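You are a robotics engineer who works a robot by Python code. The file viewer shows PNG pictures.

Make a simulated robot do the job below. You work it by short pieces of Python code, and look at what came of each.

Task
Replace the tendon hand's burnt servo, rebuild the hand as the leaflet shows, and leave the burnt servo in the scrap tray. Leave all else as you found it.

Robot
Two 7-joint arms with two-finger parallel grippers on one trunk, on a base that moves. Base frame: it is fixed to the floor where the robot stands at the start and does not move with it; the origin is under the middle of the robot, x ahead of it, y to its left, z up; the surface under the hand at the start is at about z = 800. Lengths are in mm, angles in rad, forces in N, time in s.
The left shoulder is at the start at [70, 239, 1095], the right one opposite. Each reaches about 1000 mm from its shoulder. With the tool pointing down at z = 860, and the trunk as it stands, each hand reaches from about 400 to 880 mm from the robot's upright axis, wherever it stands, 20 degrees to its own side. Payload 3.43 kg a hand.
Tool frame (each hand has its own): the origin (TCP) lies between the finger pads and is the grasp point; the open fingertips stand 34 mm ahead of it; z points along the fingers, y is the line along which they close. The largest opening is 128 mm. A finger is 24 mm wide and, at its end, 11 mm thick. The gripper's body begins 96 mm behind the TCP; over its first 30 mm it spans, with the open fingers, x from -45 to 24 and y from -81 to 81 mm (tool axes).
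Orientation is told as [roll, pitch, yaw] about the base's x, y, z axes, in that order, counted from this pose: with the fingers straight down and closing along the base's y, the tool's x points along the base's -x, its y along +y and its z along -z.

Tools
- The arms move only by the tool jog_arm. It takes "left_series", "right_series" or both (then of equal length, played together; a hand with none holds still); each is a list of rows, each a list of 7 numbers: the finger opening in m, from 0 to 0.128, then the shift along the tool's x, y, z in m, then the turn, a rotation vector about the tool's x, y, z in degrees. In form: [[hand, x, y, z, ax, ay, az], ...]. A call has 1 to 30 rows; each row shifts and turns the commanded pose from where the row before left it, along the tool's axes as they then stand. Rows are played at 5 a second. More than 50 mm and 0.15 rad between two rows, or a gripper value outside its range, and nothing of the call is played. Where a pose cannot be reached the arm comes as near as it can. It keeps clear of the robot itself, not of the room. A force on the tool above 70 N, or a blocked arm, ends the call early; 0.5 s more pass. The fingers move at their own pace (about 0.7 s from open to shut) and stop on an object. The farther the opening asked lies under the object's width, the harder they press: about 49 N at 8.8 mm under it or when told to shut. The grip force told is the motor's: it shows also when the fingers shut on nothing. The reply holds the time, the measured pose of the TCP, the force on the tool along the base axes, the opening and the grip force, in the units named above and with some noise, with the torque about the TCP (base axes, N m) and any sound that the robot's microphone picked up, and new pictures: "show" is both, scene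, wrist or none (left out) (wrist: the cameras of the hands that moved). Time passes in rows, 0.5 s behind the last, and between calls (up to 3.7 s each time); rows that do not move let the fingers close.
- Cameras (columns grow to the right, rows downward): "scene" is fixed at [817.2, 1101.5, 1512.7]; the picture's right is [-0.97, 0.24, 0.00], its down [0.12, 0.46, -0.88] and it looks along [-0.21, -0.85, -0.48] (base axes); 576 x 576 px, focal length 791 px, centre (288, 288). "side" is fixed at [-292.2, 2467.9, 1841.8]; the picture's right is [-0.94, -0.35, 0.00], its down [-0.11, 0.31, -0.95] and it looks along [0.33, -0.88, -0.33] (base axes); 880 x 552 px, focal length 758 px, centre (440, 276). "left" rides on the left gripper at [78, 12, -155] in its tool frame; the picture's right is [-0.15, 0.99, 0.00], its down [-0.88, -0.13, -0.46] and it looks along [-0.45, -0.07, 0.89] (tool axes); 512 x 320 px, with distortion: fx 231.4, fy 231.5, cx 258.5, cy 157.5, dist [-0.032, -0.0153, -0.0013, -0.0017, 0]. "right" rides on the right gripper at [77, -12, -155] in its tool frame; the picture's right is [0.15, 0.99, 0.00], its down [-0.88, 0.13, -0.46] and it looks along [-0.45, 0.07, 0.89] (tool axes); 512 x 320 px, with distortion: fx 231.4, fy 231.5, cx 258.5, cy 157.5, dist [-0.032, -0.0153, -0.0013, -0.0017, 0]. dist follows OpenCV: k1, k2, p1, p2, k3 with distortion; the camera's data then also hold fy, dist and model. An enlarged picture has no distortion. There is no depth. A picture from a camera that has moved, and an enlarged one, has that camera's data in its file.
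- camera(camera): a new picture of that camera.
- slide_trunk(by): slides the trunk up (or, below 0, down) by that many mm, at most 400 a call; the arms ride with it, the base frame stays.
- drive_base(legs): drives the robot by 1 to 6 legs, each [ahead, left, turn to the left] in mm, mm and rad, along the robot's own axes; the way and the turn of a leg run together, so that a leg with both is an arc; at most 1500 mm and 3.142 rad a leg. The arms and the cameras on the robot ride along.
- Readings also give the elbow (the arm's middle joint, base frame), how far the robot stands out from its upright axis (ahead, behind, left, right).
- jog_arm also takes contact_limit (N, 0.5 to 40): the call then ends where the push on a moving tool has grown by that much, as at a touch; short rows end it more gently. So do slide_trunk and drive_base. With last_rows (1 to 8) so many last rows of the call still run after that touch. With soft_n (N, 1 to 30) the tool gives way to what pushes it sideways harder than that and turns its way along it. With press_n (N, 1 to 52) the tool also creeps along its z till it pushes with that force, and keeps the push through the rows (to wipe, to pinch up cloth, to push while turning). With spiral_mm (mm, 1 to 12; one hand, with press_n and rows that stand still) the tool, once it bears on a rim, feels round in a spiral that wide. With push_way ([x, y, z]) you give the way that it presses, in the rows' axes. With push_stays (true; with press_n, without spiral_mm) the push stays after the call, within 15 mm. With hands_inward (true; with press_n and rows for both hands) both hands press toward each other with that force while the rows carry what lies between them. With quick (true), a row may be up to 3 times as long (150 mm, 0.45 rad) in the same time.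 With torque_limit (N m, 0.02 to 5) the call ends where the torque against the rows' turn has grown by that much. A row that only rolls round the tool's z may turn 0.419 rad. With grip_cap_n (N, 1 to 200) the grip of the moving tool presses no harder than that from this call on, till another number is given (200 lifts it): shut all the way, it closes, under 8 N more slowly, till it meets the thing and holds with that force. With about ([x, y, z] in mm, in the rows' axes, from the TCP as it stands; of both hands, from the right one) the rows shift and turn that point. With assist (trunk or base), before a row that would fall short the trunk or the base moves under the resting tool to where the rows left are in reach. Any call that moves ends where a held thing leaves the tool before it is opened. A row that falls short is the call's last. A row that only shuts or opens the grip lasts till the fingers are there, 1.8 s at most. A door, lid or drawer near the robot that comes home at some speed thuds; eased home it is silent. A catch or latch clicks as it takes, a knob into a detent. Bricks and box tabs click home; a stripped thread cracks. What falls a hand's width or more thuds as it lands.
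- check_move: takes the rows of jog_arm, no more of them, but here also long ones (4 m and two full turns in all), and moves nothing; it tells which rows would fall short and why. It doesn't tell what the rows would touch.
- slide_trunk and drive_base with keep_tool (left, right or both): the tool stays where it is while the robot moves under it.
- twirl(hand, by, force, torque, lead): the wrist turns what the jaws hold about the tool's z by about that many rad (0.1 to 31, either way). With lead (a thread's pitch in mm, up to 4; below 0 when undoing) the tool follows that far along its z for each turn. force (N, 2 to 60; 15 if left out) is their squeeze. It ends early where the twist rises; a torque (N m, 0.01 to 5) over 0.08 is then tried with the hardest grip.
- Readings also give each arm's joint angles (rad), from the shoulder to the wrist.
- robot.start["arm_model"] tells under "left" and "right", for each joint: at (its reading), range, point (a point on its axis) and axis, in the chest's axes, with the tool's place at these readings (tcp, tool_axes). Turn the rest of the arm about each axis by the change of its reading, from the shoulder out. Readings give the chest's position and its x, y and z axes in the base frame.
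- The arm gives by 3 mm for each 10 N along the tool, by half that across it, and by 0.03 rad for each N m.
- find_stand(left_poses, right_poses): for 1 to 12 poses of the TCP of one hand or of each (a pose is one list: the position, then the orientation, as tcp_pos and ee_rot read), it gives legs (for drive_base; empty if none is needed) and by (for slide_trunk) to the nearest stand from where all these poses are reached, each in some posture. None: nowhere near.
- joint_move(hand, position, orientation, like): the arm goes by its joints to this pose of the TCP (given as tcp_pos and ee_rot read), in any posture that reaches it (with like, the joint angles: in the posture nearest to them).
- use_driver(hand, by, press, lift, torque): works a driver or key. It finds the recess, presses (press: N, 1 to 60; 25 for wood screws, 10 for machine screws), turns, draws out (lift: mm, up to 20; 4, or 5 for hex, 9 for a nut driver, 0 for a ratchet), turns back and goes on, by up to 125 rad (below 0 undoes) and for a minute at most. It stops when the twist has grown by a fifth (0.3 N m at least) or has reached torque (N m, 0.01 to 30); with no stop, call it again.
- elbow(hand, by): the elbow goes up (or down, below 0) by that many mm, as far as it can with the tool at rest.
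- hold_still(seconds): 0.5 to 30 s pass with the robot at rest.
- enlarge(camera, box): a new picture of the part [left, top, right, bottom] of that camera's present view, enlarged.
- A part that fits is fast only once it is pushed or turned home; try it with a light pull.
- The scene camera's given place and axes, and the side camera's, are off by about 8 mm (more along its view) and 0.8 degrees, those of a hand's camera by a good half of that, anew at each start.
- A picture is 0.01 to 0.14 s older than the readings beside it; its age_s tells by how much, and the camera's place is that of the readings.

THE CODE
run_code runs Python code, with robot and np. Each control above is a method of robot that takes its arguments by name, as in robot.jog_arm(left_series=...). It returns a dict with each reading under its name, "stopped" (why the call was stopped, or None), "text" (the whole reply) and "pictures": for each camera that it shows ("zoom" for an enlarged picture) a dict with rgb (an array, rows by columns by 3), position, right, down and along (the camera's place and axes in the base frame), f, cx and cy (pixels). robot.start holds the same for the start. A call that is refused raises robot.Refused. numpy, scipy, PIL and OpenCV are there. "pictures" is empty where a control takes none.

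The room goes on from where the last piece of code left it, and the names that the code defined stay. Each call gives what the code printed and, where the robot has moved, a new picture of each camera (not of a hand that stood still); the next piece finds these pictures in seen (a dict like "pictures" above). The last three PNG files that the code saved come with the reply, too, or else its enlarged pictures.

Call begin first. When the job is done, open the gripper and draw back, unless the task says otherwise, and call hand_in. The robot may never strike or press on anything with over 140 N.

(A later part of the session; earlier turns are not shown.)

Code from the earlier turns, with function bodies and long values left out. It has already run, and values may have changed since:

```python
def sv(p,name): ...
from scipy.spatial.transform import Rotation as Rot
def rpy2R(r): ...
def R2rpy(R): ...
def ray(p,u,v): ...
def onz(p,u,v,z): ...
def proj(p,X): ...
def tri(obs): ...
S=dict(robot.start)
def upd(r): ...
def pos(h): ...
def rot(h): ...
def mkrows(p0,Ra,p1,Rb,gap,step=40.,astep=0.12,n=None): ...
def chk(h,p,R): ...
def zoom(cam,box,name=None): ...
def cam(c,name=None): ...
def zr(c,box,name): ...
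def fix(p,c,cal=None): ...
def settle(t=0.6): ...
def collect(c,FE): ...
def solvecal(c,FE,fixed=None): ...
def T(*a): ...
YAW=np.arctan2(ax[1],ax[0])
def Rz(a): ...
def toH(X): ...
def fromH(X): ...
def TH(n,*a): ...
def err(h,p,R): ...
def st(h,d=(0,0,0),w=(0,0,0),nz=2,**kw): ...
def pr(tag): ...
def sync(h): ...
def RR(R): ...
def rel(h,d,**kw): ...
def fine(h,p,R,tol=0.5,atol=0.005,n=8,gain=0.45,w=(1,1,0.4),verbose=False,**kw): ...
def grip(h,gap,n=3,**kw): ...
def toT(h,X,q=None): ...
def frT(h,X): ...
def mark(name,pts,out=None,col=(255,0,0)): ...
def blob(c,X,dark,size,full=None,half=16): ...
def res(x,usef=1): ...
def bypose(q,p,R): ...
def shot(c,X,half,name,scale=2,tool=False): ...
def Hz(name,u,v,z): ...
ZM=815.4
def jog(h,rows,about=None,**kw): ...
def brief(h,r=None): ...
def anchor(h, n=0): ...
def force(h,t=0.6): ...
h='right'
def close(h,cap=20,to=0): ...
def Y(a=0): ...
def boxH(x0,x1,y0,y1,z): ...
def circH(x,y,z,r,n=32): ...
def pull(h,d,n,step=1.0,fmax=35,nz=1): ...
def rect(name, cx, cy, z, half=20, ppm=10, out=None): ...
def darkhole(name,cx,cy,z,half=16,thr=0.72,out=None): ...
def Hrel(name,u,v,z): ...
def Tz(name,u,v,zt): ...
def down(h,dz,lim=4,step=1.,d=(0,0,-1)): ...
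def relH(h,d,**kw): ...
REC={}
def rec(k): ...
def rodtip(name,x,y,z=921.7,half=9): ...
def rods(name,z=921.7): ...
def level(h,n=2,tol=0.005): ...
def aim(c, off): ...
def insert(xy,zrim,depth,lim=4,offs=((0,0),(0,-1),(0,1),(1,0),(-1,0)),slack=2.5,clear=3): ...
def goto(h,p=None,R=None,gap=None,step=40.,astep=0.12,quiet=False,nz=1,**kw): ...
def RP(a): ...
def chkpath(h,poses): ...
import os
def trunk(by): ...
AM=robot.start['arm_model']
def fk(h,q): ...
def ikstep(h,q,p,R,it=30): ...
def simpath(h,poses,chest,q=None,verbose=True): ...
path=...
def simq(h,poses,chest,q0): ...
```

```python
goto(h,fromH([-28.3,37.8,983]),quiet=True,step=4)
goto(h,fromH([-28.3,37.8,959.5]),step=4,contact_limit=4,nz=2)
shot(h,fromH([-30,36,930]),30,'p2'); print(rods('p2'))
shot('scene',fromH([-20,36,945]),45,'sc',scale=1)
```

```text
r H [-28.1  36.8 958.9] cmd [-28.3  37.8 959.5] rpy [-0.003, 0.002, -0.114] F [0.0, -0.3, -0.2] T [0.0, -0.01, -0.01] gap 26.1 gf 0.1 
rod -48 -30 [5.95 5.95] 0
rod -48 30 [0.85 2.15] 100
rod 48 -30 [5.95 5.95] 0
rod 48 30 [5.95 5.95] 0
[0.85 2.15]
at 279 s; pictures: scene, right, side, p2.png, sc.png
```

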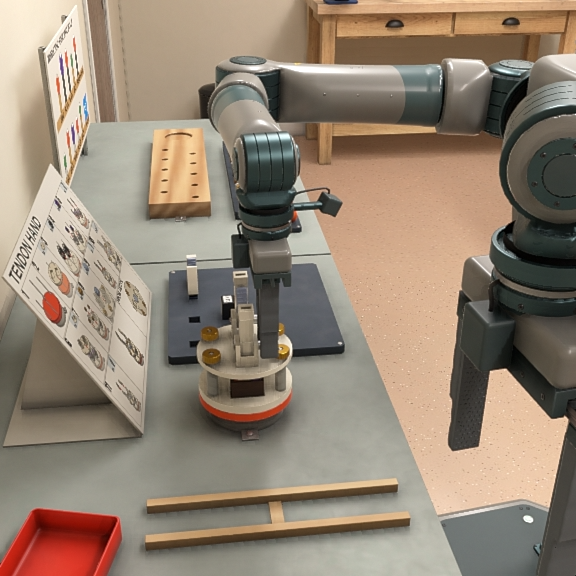

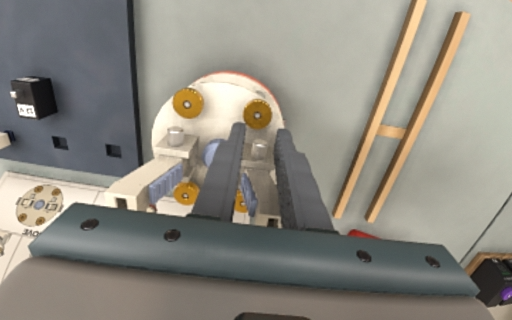

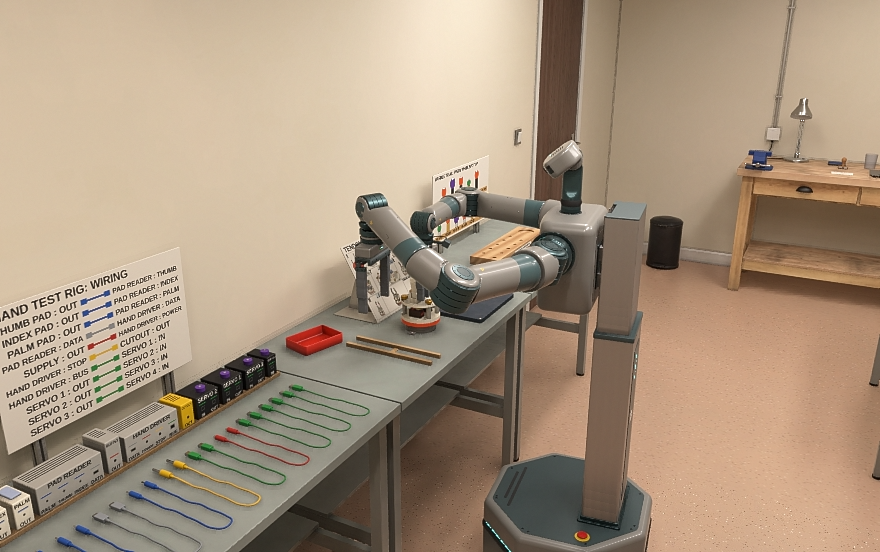

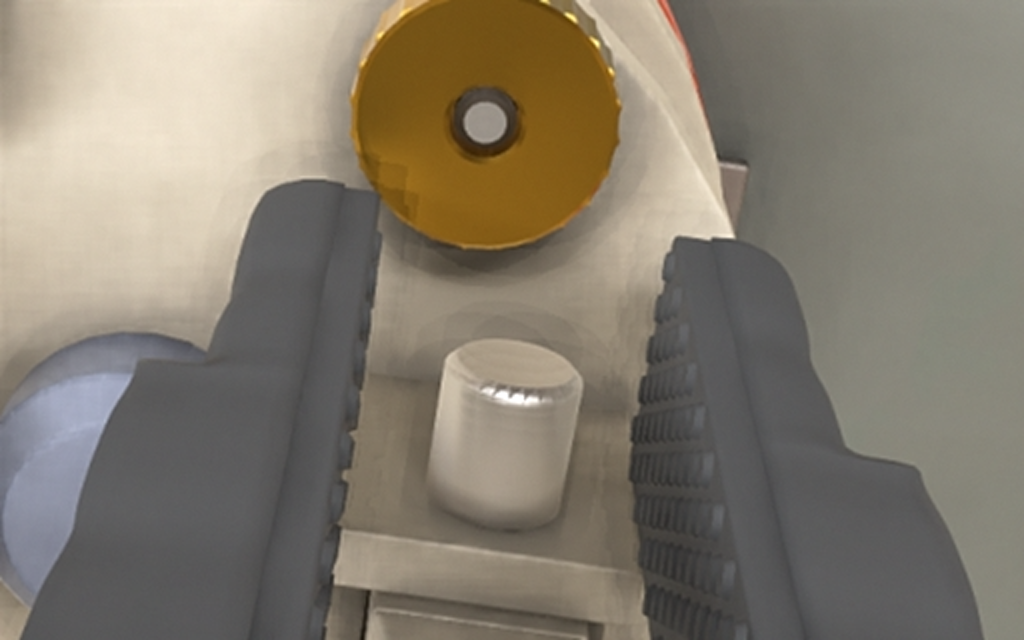

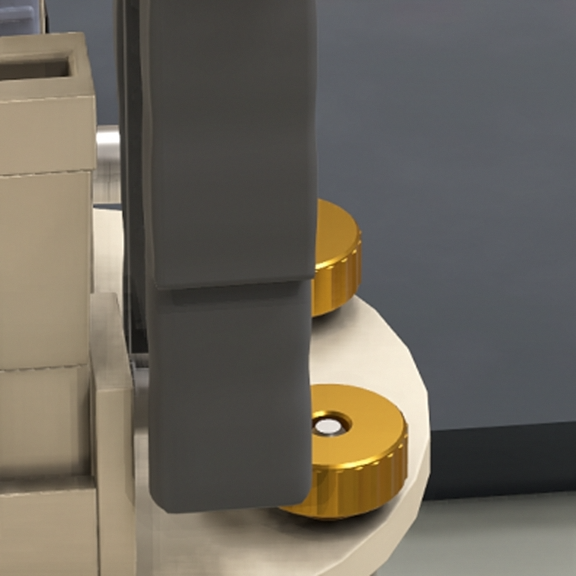

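```python
relH(h,[0.8,0.2,0],quiet=True)
close(h,35); print(force(h)); rec('pinL_hand')
shot(h,[0,0,30],32,'ref_pinL',tool=True)
pull(h,Rz(YAW)@[-1,0,0],8,1.5,fmax=25)
shot('scene',fromH([-20,36,945]),45,'sc',scale=1)
```

```text
r H [-25.4  36.9 960.2] cmd [-27.5  38.  959.5] rpy [-0.008, 0.008, -0.114] F [-1.4, 0.4, -0.4] T [-0.03, 0.05, -0.02] gap 11.4 gf 30.5 
[-2.36 -0.23  0.  ]
0 H [-28.1  37.1 959.4] cmd [-29.   38.  959.5] F(H) [ 0.7 -1.2 -0.4] T [-0.03  0.01  0.  ] gap 11.4
1 H [-29.1  36.6 959.9] cmd [-30.5  38.  959.5] F(H) [-0.1  0.1 -0.6] T [ 0.02 -0.02 -0.01] gap 11.4
2 H [-30.1  36.8 960.7] cmd [-32.   38.  959.5] F(H) [ 0.6 -0.3  0.9] T [-0.01  0.02 -0.04] gap 11.4
3 H [-31.8  36.9 960. ] cmd [-33.5  38.  959.5] F(H) [ 1.1 -0.6 -0.1] T [-0.04  0.02 -0.03] gap 11.4
4 H [-32.3  37.3 959.7] cmd [-35.   38.  959.5] F(H) [ 0.6 -0.8  1.2] T [-0.03 -0.05 -0.03] gap 11.4
5 H [-34.8  37.2 960.2] cmd [-36.5  38.  959.5] F(H) [-0.  -0.5  1. ] T [-0.04 -0.01 -0.01] gap 11.4
6 H [-37.   37.1 959.4] cmd [-38.   38.  959.5] F(H) [-0.6 -0.5 -0.3] T [-0.07 -0.05 -0.01] gap 11.4
7 H [-39.   38.  958.5] cmd [-39.5  38.  959.5] F(H) [ 0.5 -1.7  1.1] T [-0.05 -0.05 -0.04] gap 11.4
at 287 s; pictures: scene, right, side, ref_pinL.png, sc.png
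```

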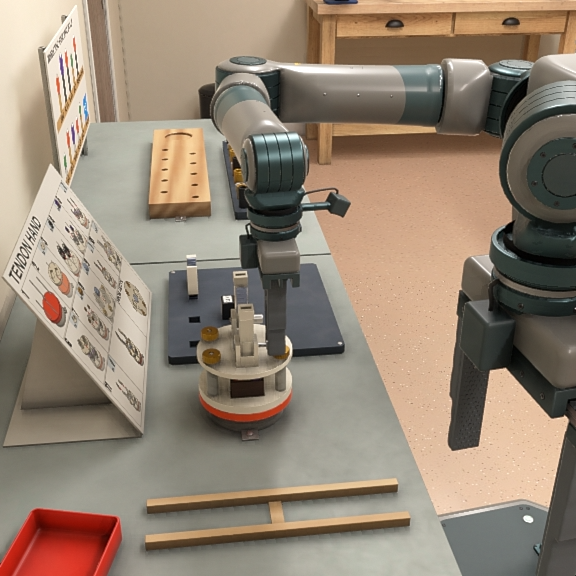

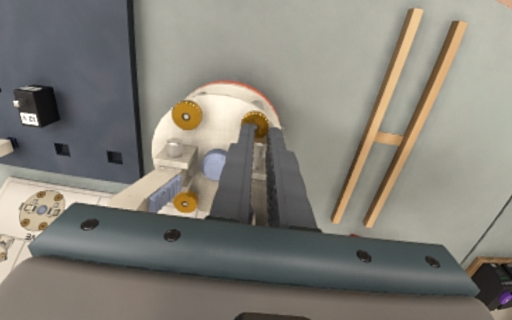

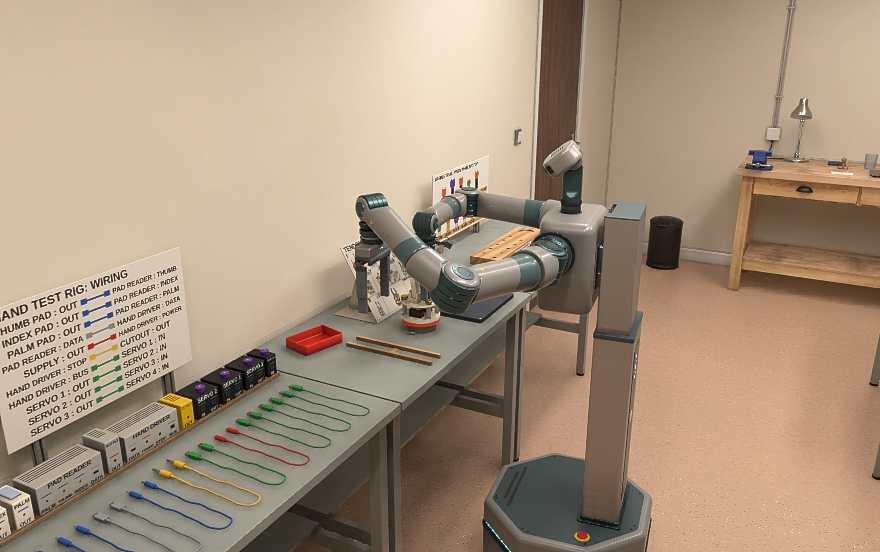

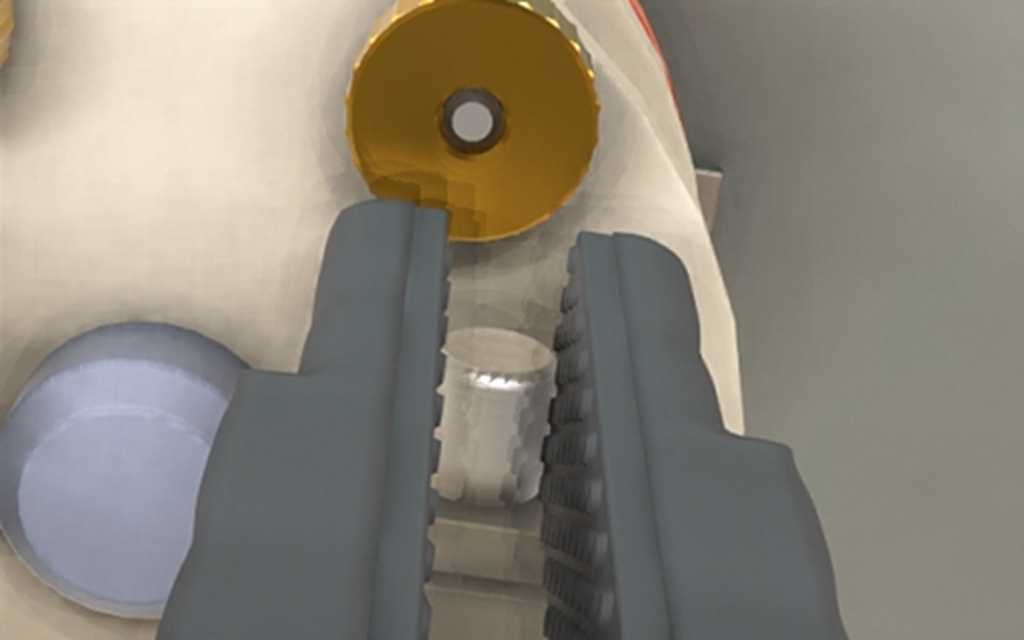

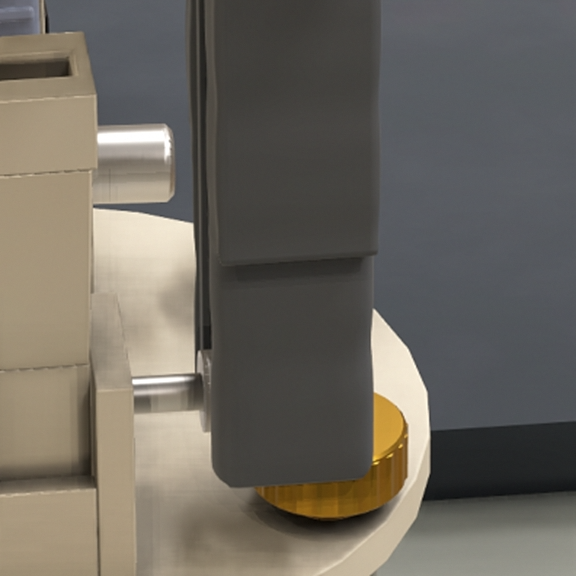

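```python
relH(h,[-24,0,0],step=2,contact_limit=6,nz=2)
shot(h,[-15,0,30],35,'ref_pinL36',tool=True); print(rods('ref_pinL36'))
shot('scene',fromH([-30,36,945]),45,'sc_pinL36',scale=1)
relH(h,[-8,0,0],step=4,quiet=True); relH(h,[0,0,90],step=20,quiet=True)
goto(h,fromH([-70,-200,1040]),quiet=True)
goto(h,fromH([5,-300,920]),quiet=True); level(h)
goto(h,fromH([5,-300,857]),step=12,nz=2,quiet=True)
down(h,12,3)
shot(h,[-15,0,30],35,'a',tool=True)
```

```text
r H [-62.8  35.  957.5] cmd [-63.5  38.  959.5] rpy [-0.007, 0.006, -0.115] F [0.3, -0.4, 0.8] T [0.0, -0.01, -0.02] gap 11.4 gf 30.4 
rod -48 -30 [5.95 5.95] 0
rod -48 30 [-4.85  1.65] 15
rod 48 -30 [5.95 5.95] 0
rod 48 30 [5.95 5.95] 0
None
TOUCH
r H [   4.5 -302.   850.4] cmd [   5.  -300.   850.4] rpy [0.0, -0.003, -0.114] F [0.4, 0.6, -0.7] T [0.02, -0.01, 0.01] gap 11.4 gf 30.2 STOPPED
at 301 s; pictures: scene, right, side, ref_pinL36.png, sc_pinL36.png, a.png
```

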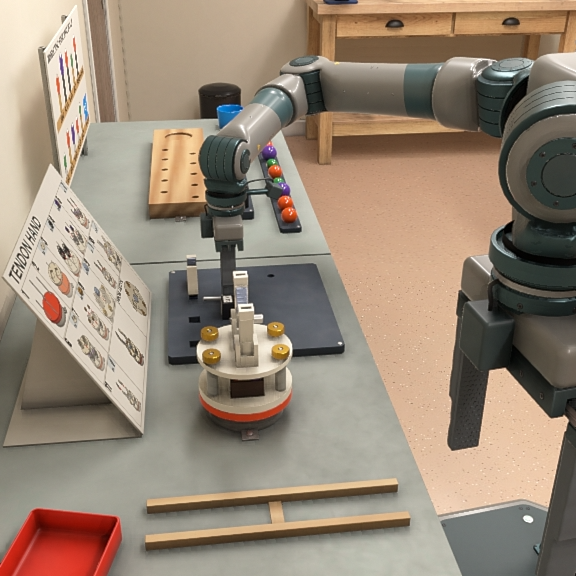

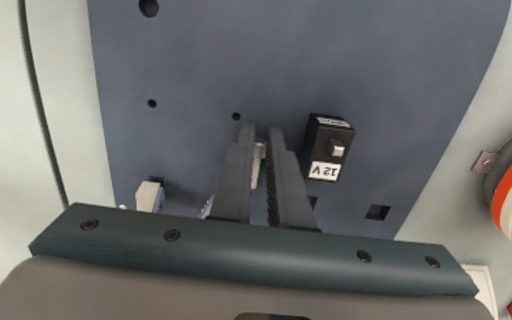

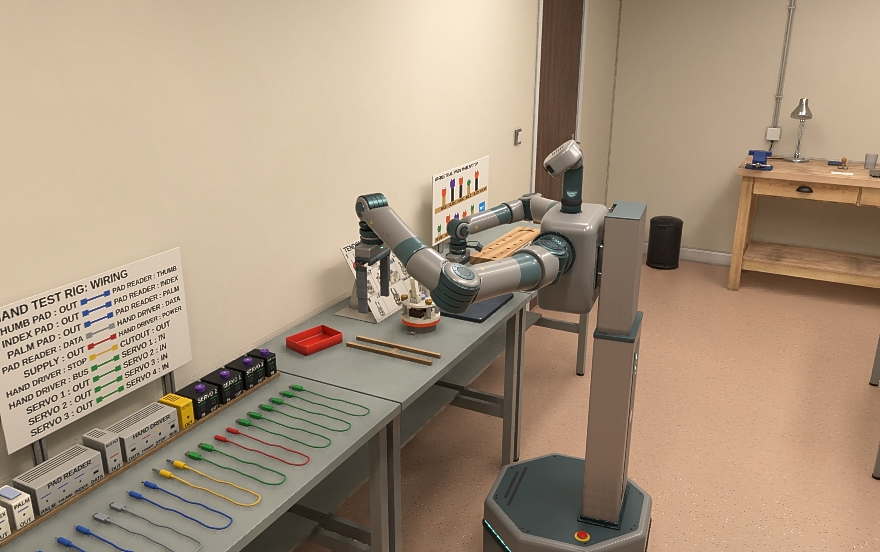

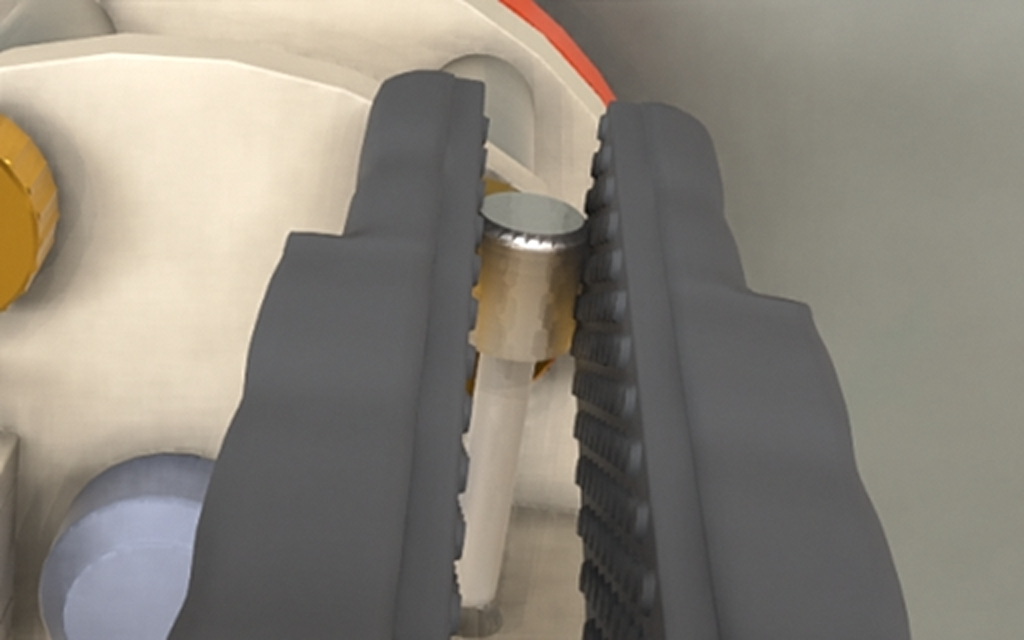

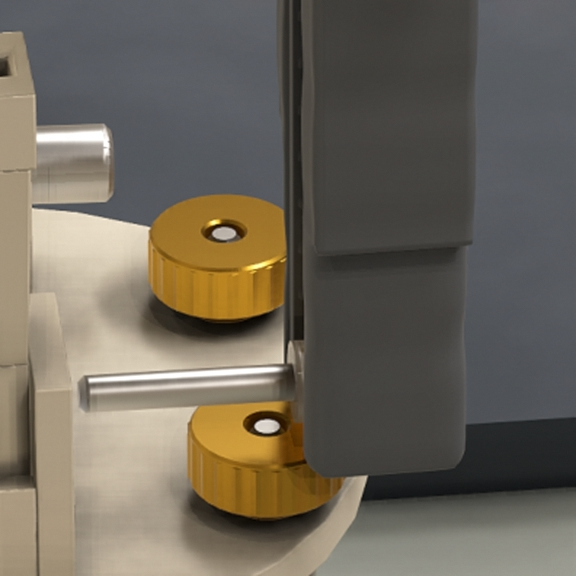

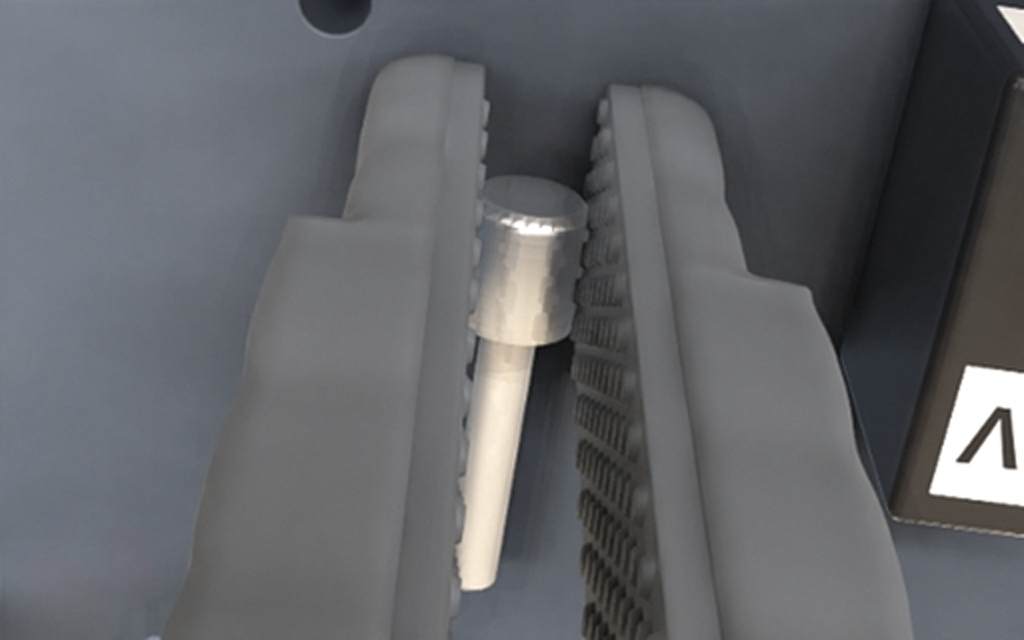

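```python
rec('pinL_mat')
grip(h,15.5,8); settle(1.5); shot(h,[-15,0,30],35,'a',scale=1,tool=True)
grip(h,26,4); settle(2); shot(h,[-15,0,30],35,'b',scale=1,tool=True)
relH(h,[0,0,40],step=8,nz=3); settle(2); shot(h,fromH([25,-300,820]),40,'c',scale=1)
```

```text
r H [   4.9 -301.9  850.6] cmd [   5.  -300.   850.4] rpy [0.0, -0.001, -0.114] F [0.4, 0.4, 0.2] T [-0.01, 0.0, -0.01] gap 15.5 gf 0.1 
r H [   4.8 -302.1  850.3] cmd [   5.  -300.   850.4] rpy [0.001, 0.001, -0.115] F [1.1, -0.1, 1.6] T [0.07, -0.01, 0.0] gap 25.7 gf 0.3 
r H [   5.9 -301.8  889.7] cmd [   5.  -300.   890.4] rpy [-0.002, 0.001, -0.116] F [0.2, -0.2, 0.3] T [-0.02, 0.0, -0.02] gap 25.5 gf 0.2
at 311 s; pictures: scene, right, side, a.png, b.png, c.png
```

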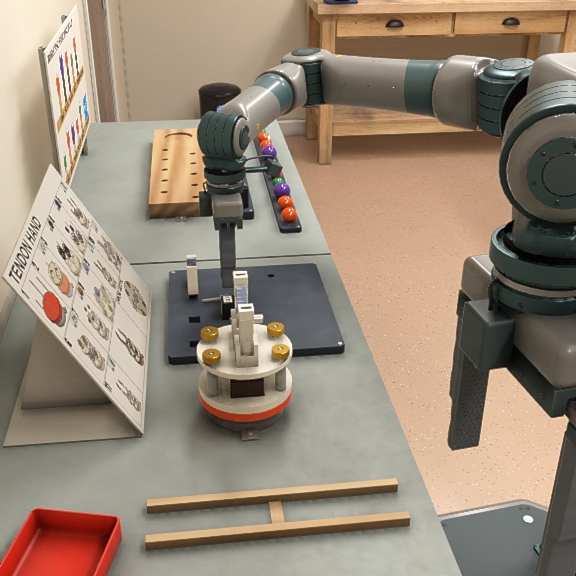

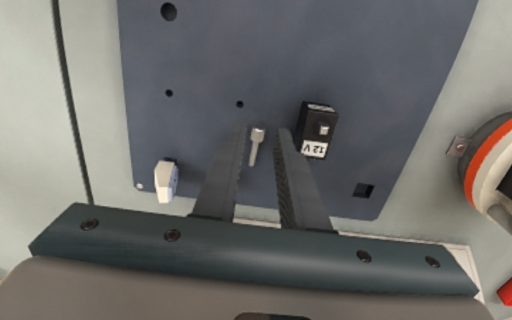

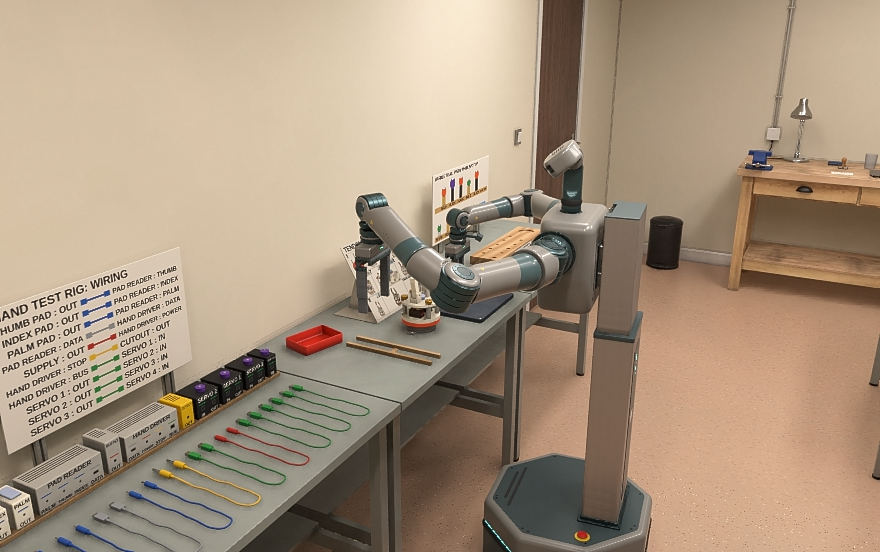

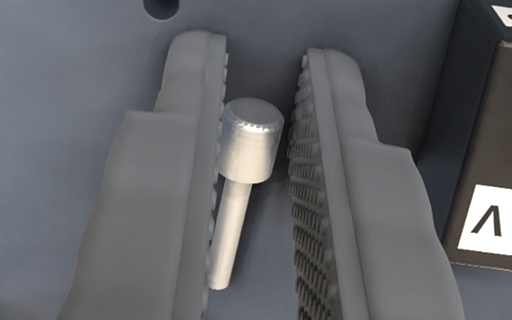

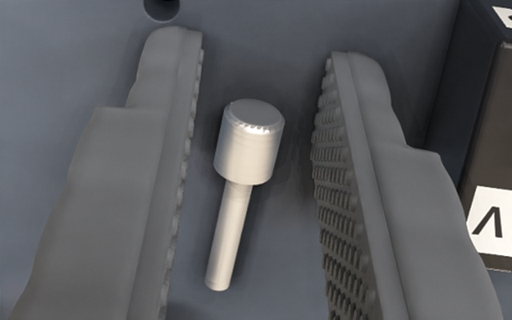

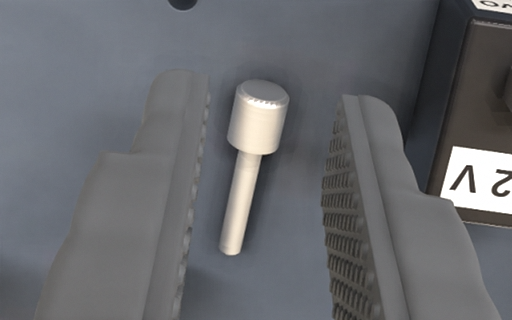

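```python
def quietshot(*a,**k):
    q=shot(*a,**k); os.remove(a[3]+'.png'); return q
def rods(name,z=921.7,which=((-48,-30),(-48,30),(48,-30),(48,30))):
    out=[]
    for x,y in which:
        p,sc=rodtip(name,x,y,z)
        if sc>60: out.append(p-[x,y]); print('rod',x,y,p-[x,y],round(float(sc)))
    return np.median(out,0) if out else None
goto(h,fromH([-20,-300,1040]),quiet=True)
goto(h,fromH([-60,-36,1040]),quiet=True); level(h)
goto(h,fromH([-36,-36,1000]),step=10,quiet=True)
goto(h,fromH([-32,-36,983]),step=8,nz=3)
quietshot(h,fromH([-30,-30,930]),35,'p1'); o=rods('p1')
goto(h,fromH([-28.6+o[0],-36+o[1],983]),quiet=True,step=4)
r=goto(h,fromH([-28.6+o[0],-36+o[1],959.5]),step=4,contact_limit=4,nz=2)
shot(h,fromH([-30,-36,930]),30,'p2'); print(rods('p2'))
```

```text
r H [-31.2 -37.3 983.2] cmd [-32. -36. 983.] rpy [-0.003, 0.001, -0.115] F [0.2, -0.2, -0.7] T [0.04, 0.05, 0.03] gap 25.5 gf 0.0 
rod -48 -30 [0.25 1.95] 95
r H [-27.3 -36.5 959. ] cmd [-28.3 -34.  959.5] rpy [-0.003, 0.001, -0.115] F [-0.5, 1.0, -0.1] T [-0.01, -0.01, -0.02] gap 25.5 gf 0.0 
rod -48 -30 [0.65 2.95] 104
[0.65 2.95]
at 321 s; pictures: scene, right, side, p2.png
```

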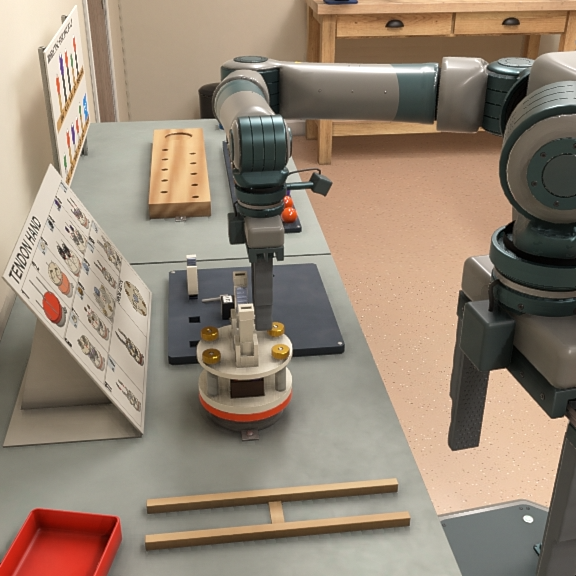

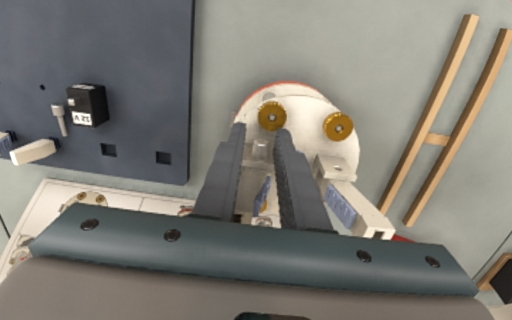

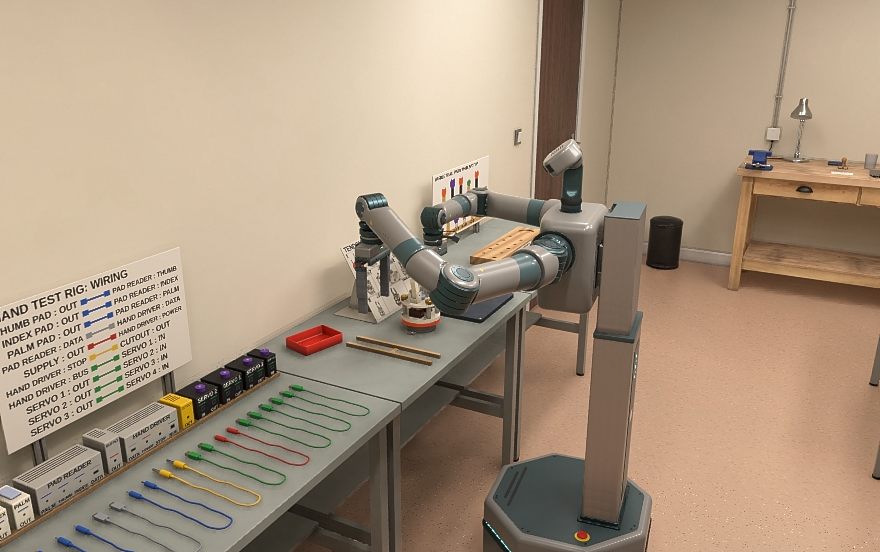

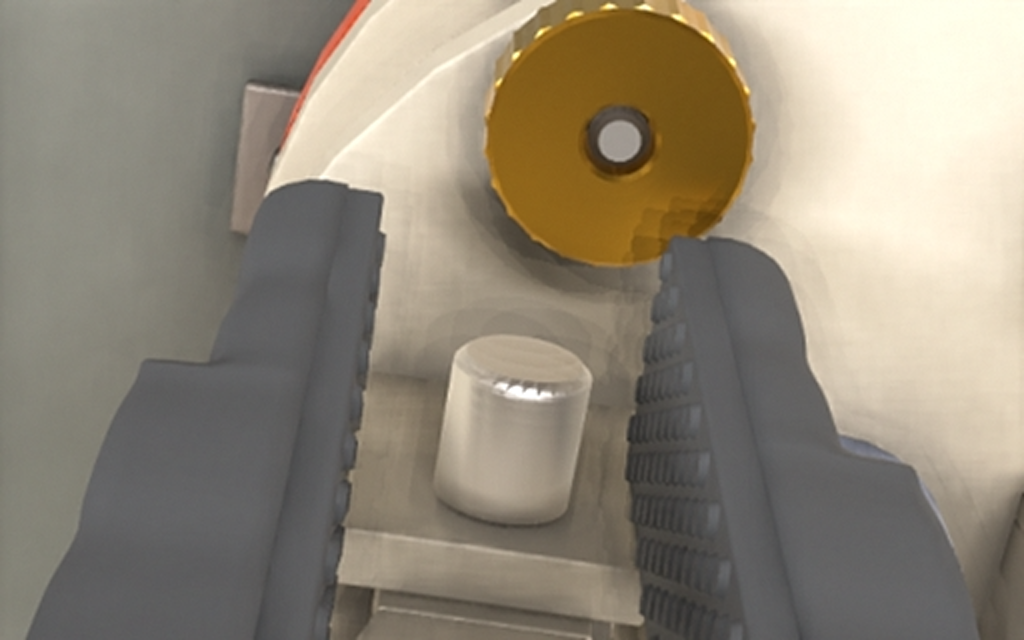

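```python
relH(h,[0,0.9,0],quiet=True)
close(h,30); print(force(h)); rec('pinR_hand')
quietshot(h,[0,0,30],32,'ref_pinR',tool=True)
r=relH(h,[-36,0,0],step=2,contact_limit=8,nz=2)
shot(h,[-15,0,30],35,'ref_pinR36',tool=True)
quietshot('scene',fromH([-30,-36,945]),45,'sc_pinR36',scale=1)
if not r['stopped'] and S['right_finger_gap']>9:
    relH(h,[-8,0,0],step=4,quiet=True); relH(h,[0,0,70],step=20,quiet=True)
    goto(h,fromH([-50,-300,1000]),quiet=True)
    goto(h,fromH([3,-357,930]),quiet=True); level(h)
    goto(h,fromH([3,-357,857]),step=12,nz=2,quiet=True,contact_limit=4)
    down(h,12,3); rec('pinR_mat')
    grip(h,15.5,8); settle(1.5); grip(h,26,4); settle(1)
    relH(h,[0,0,40],step=8,nz=3); shot(h,fromH([25,-340,820]),50,'c',scale=1)
```

```text
r H [-27.1 -34.3 959.7] cmd [-28.3 -33.1 959.5] rpy [-0.005, 0.003, -0.115] F [-0.4, -0.2, -0.2] T [0.02, 0.0, 0.0] gap 11.6 gf 27.9 
[ 0.07 -0.46 -0.31]
r H [-62.8 -34.3 959.1] cmd [-64.4 -33.2 959.5] rpy [-0.005, 0.003, -0.115] F [0.4, 0.8, 0.2] T [-0.03, -0.04, -0.02] gap 11.6 gf 28.2 
TOUCH
r H [   1.5 -357.5  849.9] cmd [   3.  -357.   849.9] rpy [-0.003, 0.003, -0.115] F [0.7, -0.3, 0.8] T [-0.02, 0.06, 0.02] gap 11.6 gf 27.0 STOPPED
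r H [   2.1 -357.7  849.9] cmd [   3.  -357.   849.9] rpy [-0.002, 0.001, -0.117] F [0.9, -0.8, 1.5] T [-0.02, -0.02, 0.0] gap 15.6 gf 0.0 
r H [   1.9 -357.1  850.1] cmd [   3.  -357.   849.9] rpy [-0.002, 0.001, -0.117] F [0.1, 0.0, -0.1] T [-0.02, 0.02, -0.02] gap 25.6 gf 0.0 
r H [   1.8 -356.   891.1] cmd [   3.  -357.   889.9] rpy [-0.002, 0.001, -0.117] F [0.0, -0.3, 0.2] T [0.0, 0.01, 0.01] gap 25.6 gf 0.2
at 348 s; pictures: scene, right, side, ref_pinR36.png, c.png
```

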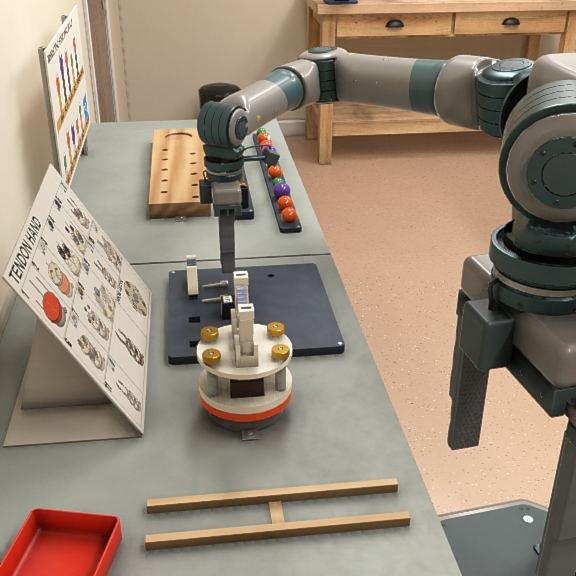

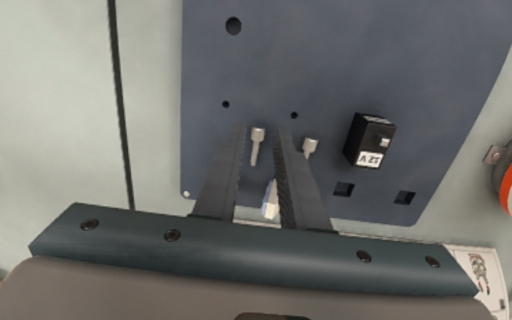

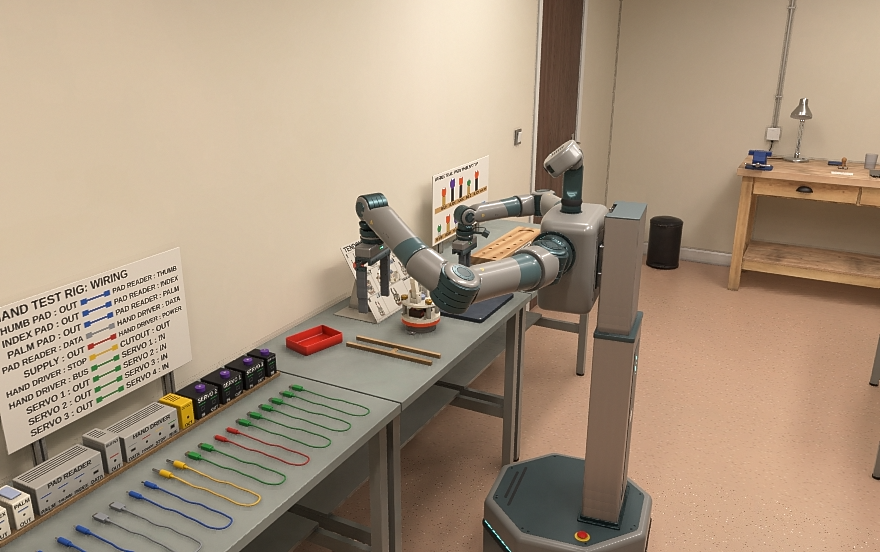

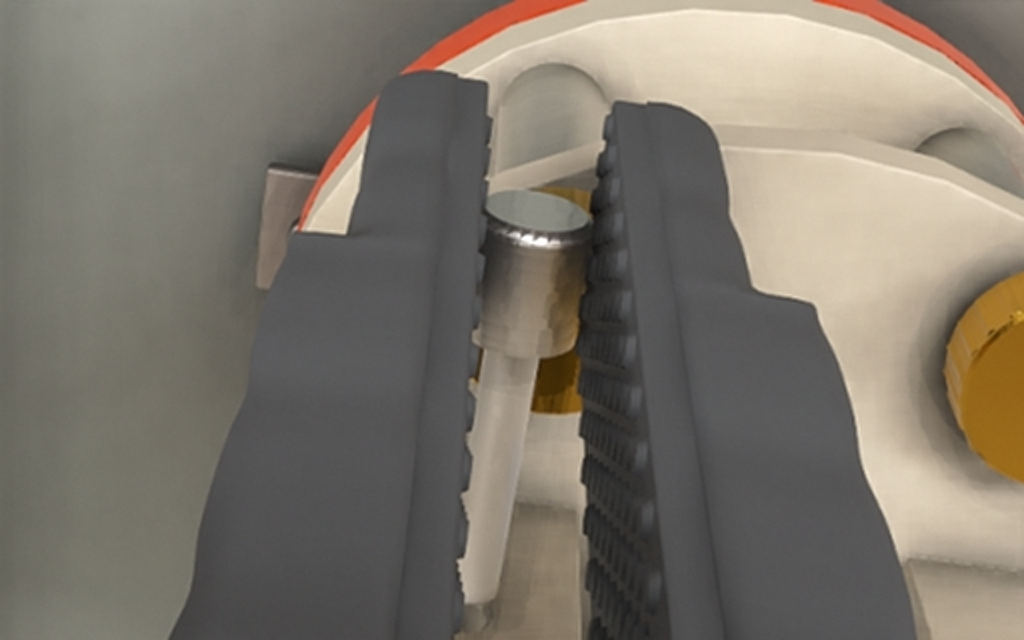

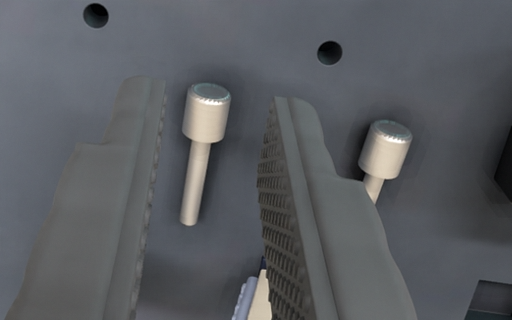

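```python
goto(h,fromH([0,-350,1000]),quiet=True)
goto(h,fromH([0,-150,1075]),Y(-np.pi/2),gap=36,quiet=True)
goto(h,fromH([0,44,1075]),quiet=True); level(h)
goto(h,fromH([0,44,1045]),step=8,nz=3)
quietshot(h,fromH([0,40,960]),50,'l1'); o=rods('l1')
goto(h,fromH([o[0],44+o[1],1045]),quiet=True,step=4)
r=goto(h,fromH([o[0],44+o[1],996]),step=8,contact_limit=4,nz=2)
shot(h,fromH([0,40,950]),45,'l2'); print(rods('l2'))
```

```text
r H [   0.7   42.3 1046. ] cmd [  -0.   44. 1045.] rpy [-0.002, -0.001, -1.688] F [-0.4, 0.6, -0.3] T [0.0, -0.04, 0.01] gap 35.6 gf 0.1 
rod -48 30 [1.35 3.15] 206
rod 48 30 [0.85 2.45] 112
r H [  1.6  46.2 996. ] cmd [  1.1  46.8 996. ] rpy [-0.002, -0.002, -1.688] F [0.1, -0.3, -0.1] T [-0.04, 0.03, -0.01] gap 35.6 gf 0.1 
rod -48 30 [1.35 2.65] 199
rod 48 30 [0.95 1.95] 89
[1.15 2.3 ]
at 360 s; pictures: scene, right, side, l2.png
```

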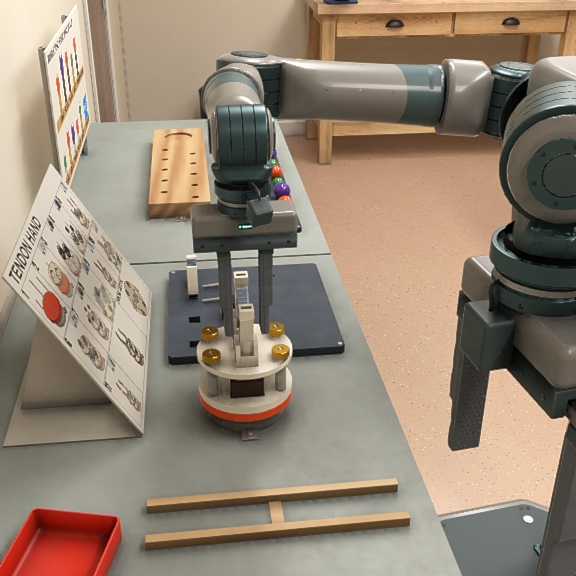

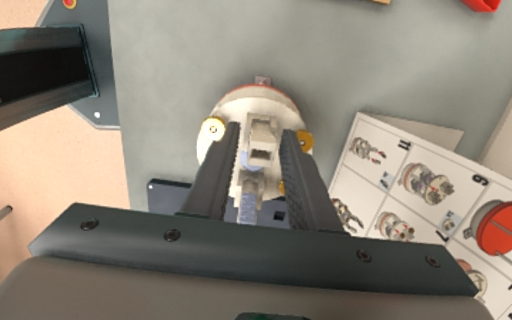

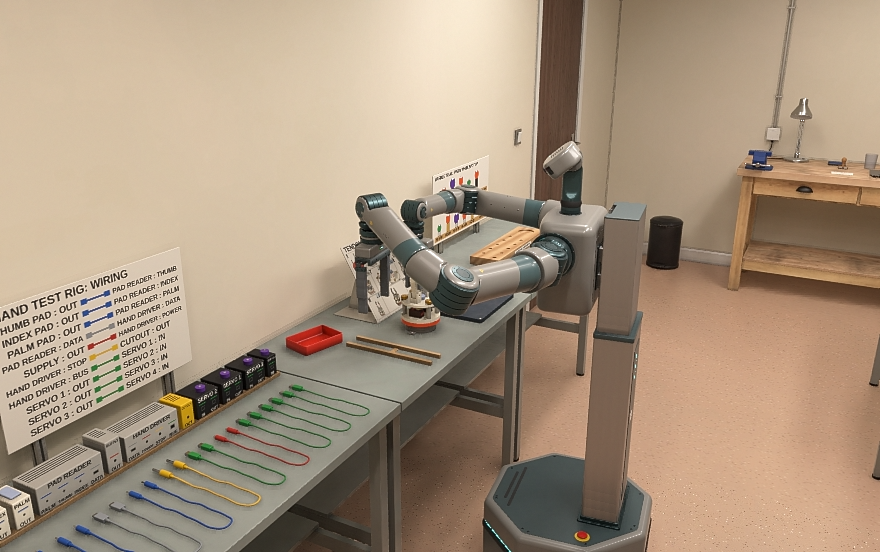

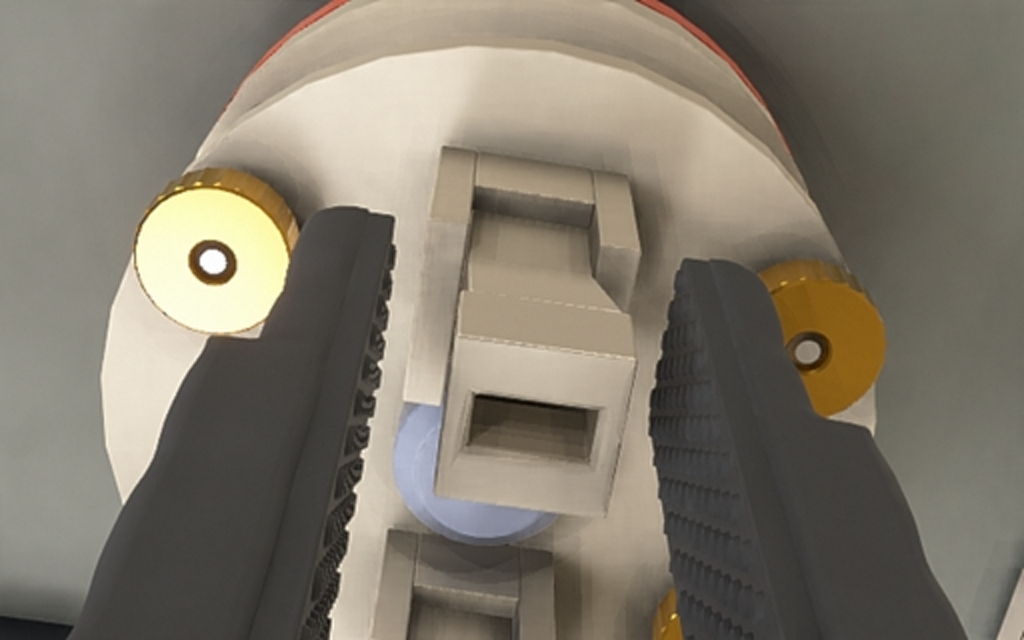

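```python
relH(h,[0,-0.4,0],quiet=True)
close(h,30); print(force(h)); rec('linkL_hand')
quietshot(h,[0,0,50],45,'ref_linkL',tool=True); REC['linkL_hand']['o']=rods('ref_linkL')
pull(h,[0,0,1],6,2,fmax=25)
relH(h,[0,0,28],step=4,nz=2,contact_limit=8)
shot(h,[0,0,70],45,'ref_linkL40',tool=True); print(rods('ref_linkL40'))
shot('scene',fromH([0,36,975]),60,'sc',scale=1)
```

```text
r H [  2.   45.3 995.8] cmd [  1.1  46.4 996. ] rpy [-0.004, -0.004, -1.689] F [0.4, -0.5, 0.2] T [-0.04, -0.03, 0.04] gap 19.0 gf 27.8 
[-0.06 -0.25 -0.3 ]
rod -48 -30 [0.85 2.25] 191
rod -48 30 [1.35 2.15] 190
rod 48 30 [1.25 1.45] 115
0 H [  1.8  45.1 996.8] cmd [  1.1  46.4 998. ] F(H) [ 0.1  0.1 -0.5] T [-0.04 -0.03  0.  ] gap 19.0
1 H [   2.2   44.7 1000.1] cmd [   1.1   46.4 1000. ] F(H) [ 1.  -0.1 -0.7] T [-0.03 -0.03  0.  ] gap 19.0
2 H [   1.7   45.4 1002.3] cmd [   1.1   46.4 1002. ] F(H) [-0.2 -1.  -1.5] T [-0.02  0.04 -0.01] gap 19.0
3 H [   1.4   46.  1004.6] cmd [   1.1   46.4 1004. ] F(H) [ 0.1  0.1 -0.8] T [-0.04  0.03 -0.02] gap 19.0
4 H [   1.8   45.7 1006. ] cmd [   1.1   46.4 1006. ] F(H) [-1.8 -1.1 -0.7] T [-0.06  0.12 -0.04] gap 19.0
5 H [   2.6   45.3 1008.6] cmd [   1.1   46.4 1008. ] F(H) [-0.9 -0.3 -1.1] T [ 0.03 -0.02 -0.03] gap 19.0
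r H [   0.2   46.  1035.2] cmd [   1.1   46.4 1036. ] rpy [-0.004, -0.004, -1.689] F [-0.7, 0.4, 0.3] T [0.0, 0.04, -0.03] gap 19.0 gf 28.3 
rod -48 -30 [1.85 1.55] 178
rod -48 30 [2.35 1.45] 199
rod 48 30 [2.35 0.75] 112
[2.35 1.45]
at 368 s; pictures: scene, right, side, ref_linkL40.png, sc.png
```

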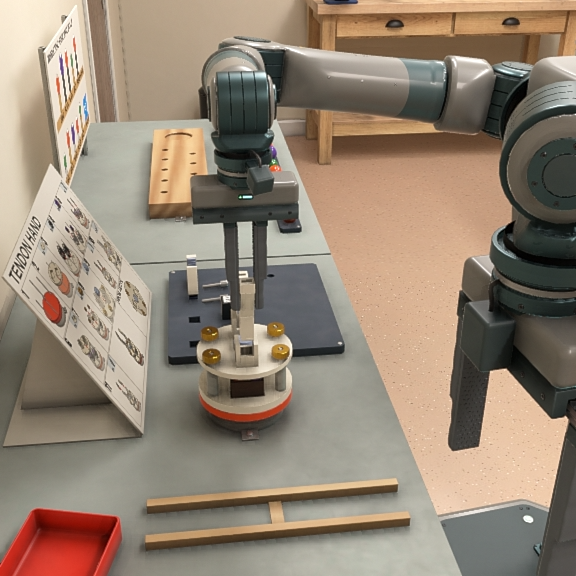

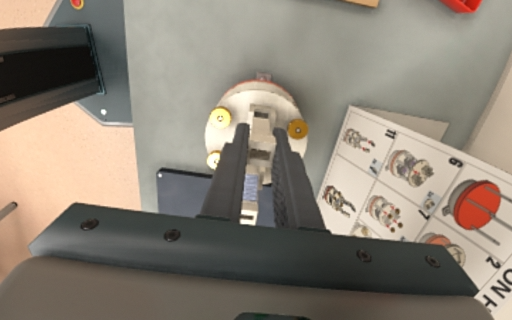

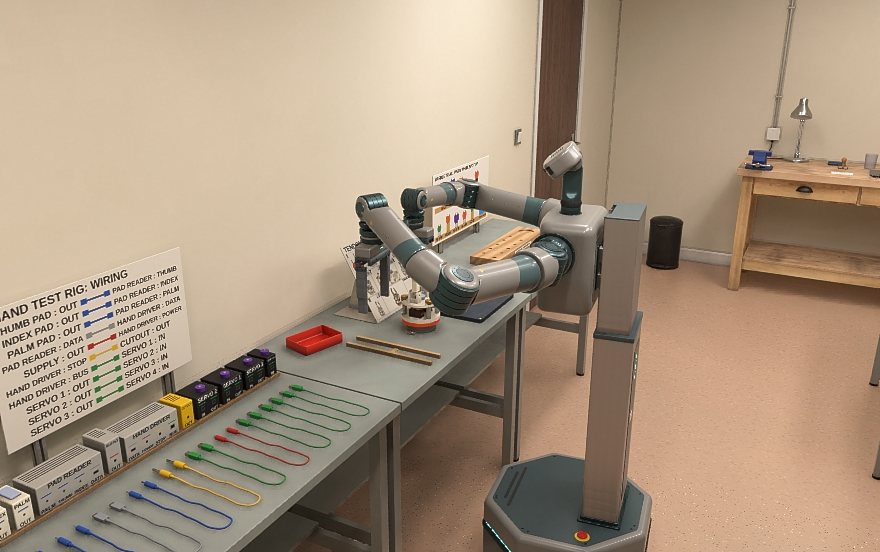

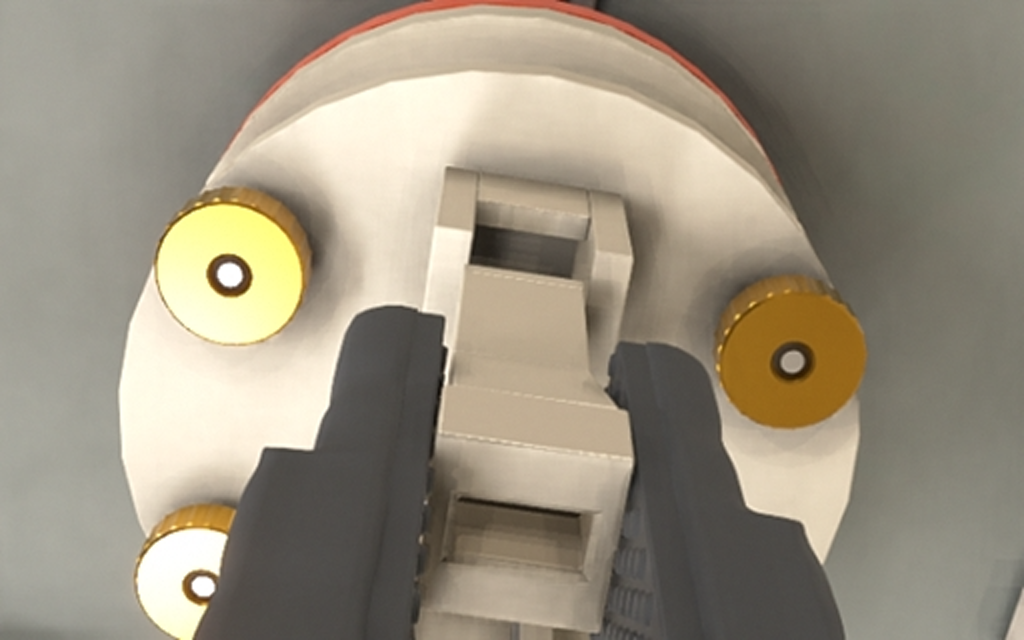

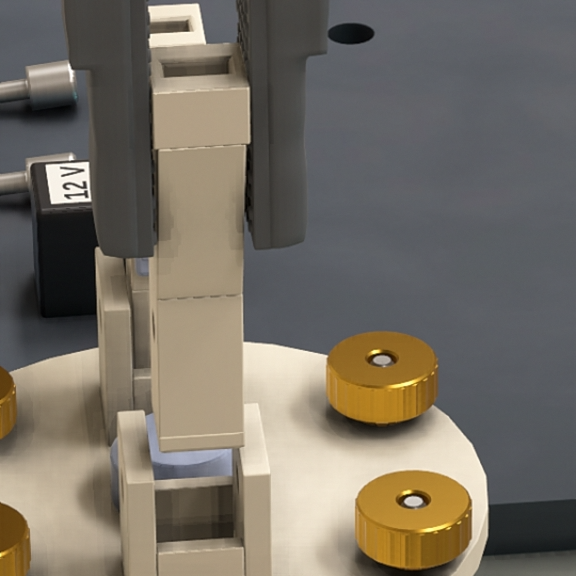

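```python
print(Tz('ref_linkL40',467,262,87),Tz('ref_linkL40',584,280,87))
relH(h,[0,0,75],step=20,quiet=True)
goto(h,fromH([60,-158,1110]),quiet=True)
goto(h,fromH([69,-158,990]),quiet=True); level(h)
goto(h,fromH([69,-158,965]),step=8,nz=3)
shot(h,fromH([69,-166,ZM]),30,'b'); c=darkhole('b',69,-166.5,ZM,half=20,thr=0.8,out='c')
```

```text
[ 2.28 -8.07 87.  ] [ 2.21  9.62 87.  ]
r H [  69.5 -160.9  964.6] cmd [  69. -158.  965.] rpy [0.004, -0.001, -1.687] F [0.6, 0.0, -0.1] T [0.03, 0.0, 0.03] gap 19.0 gf 28.3 
hole [  70.3  -162.75] size [20.1 22.2]
at 375 s; pictures: scene, right, side, b.png, c.png
```

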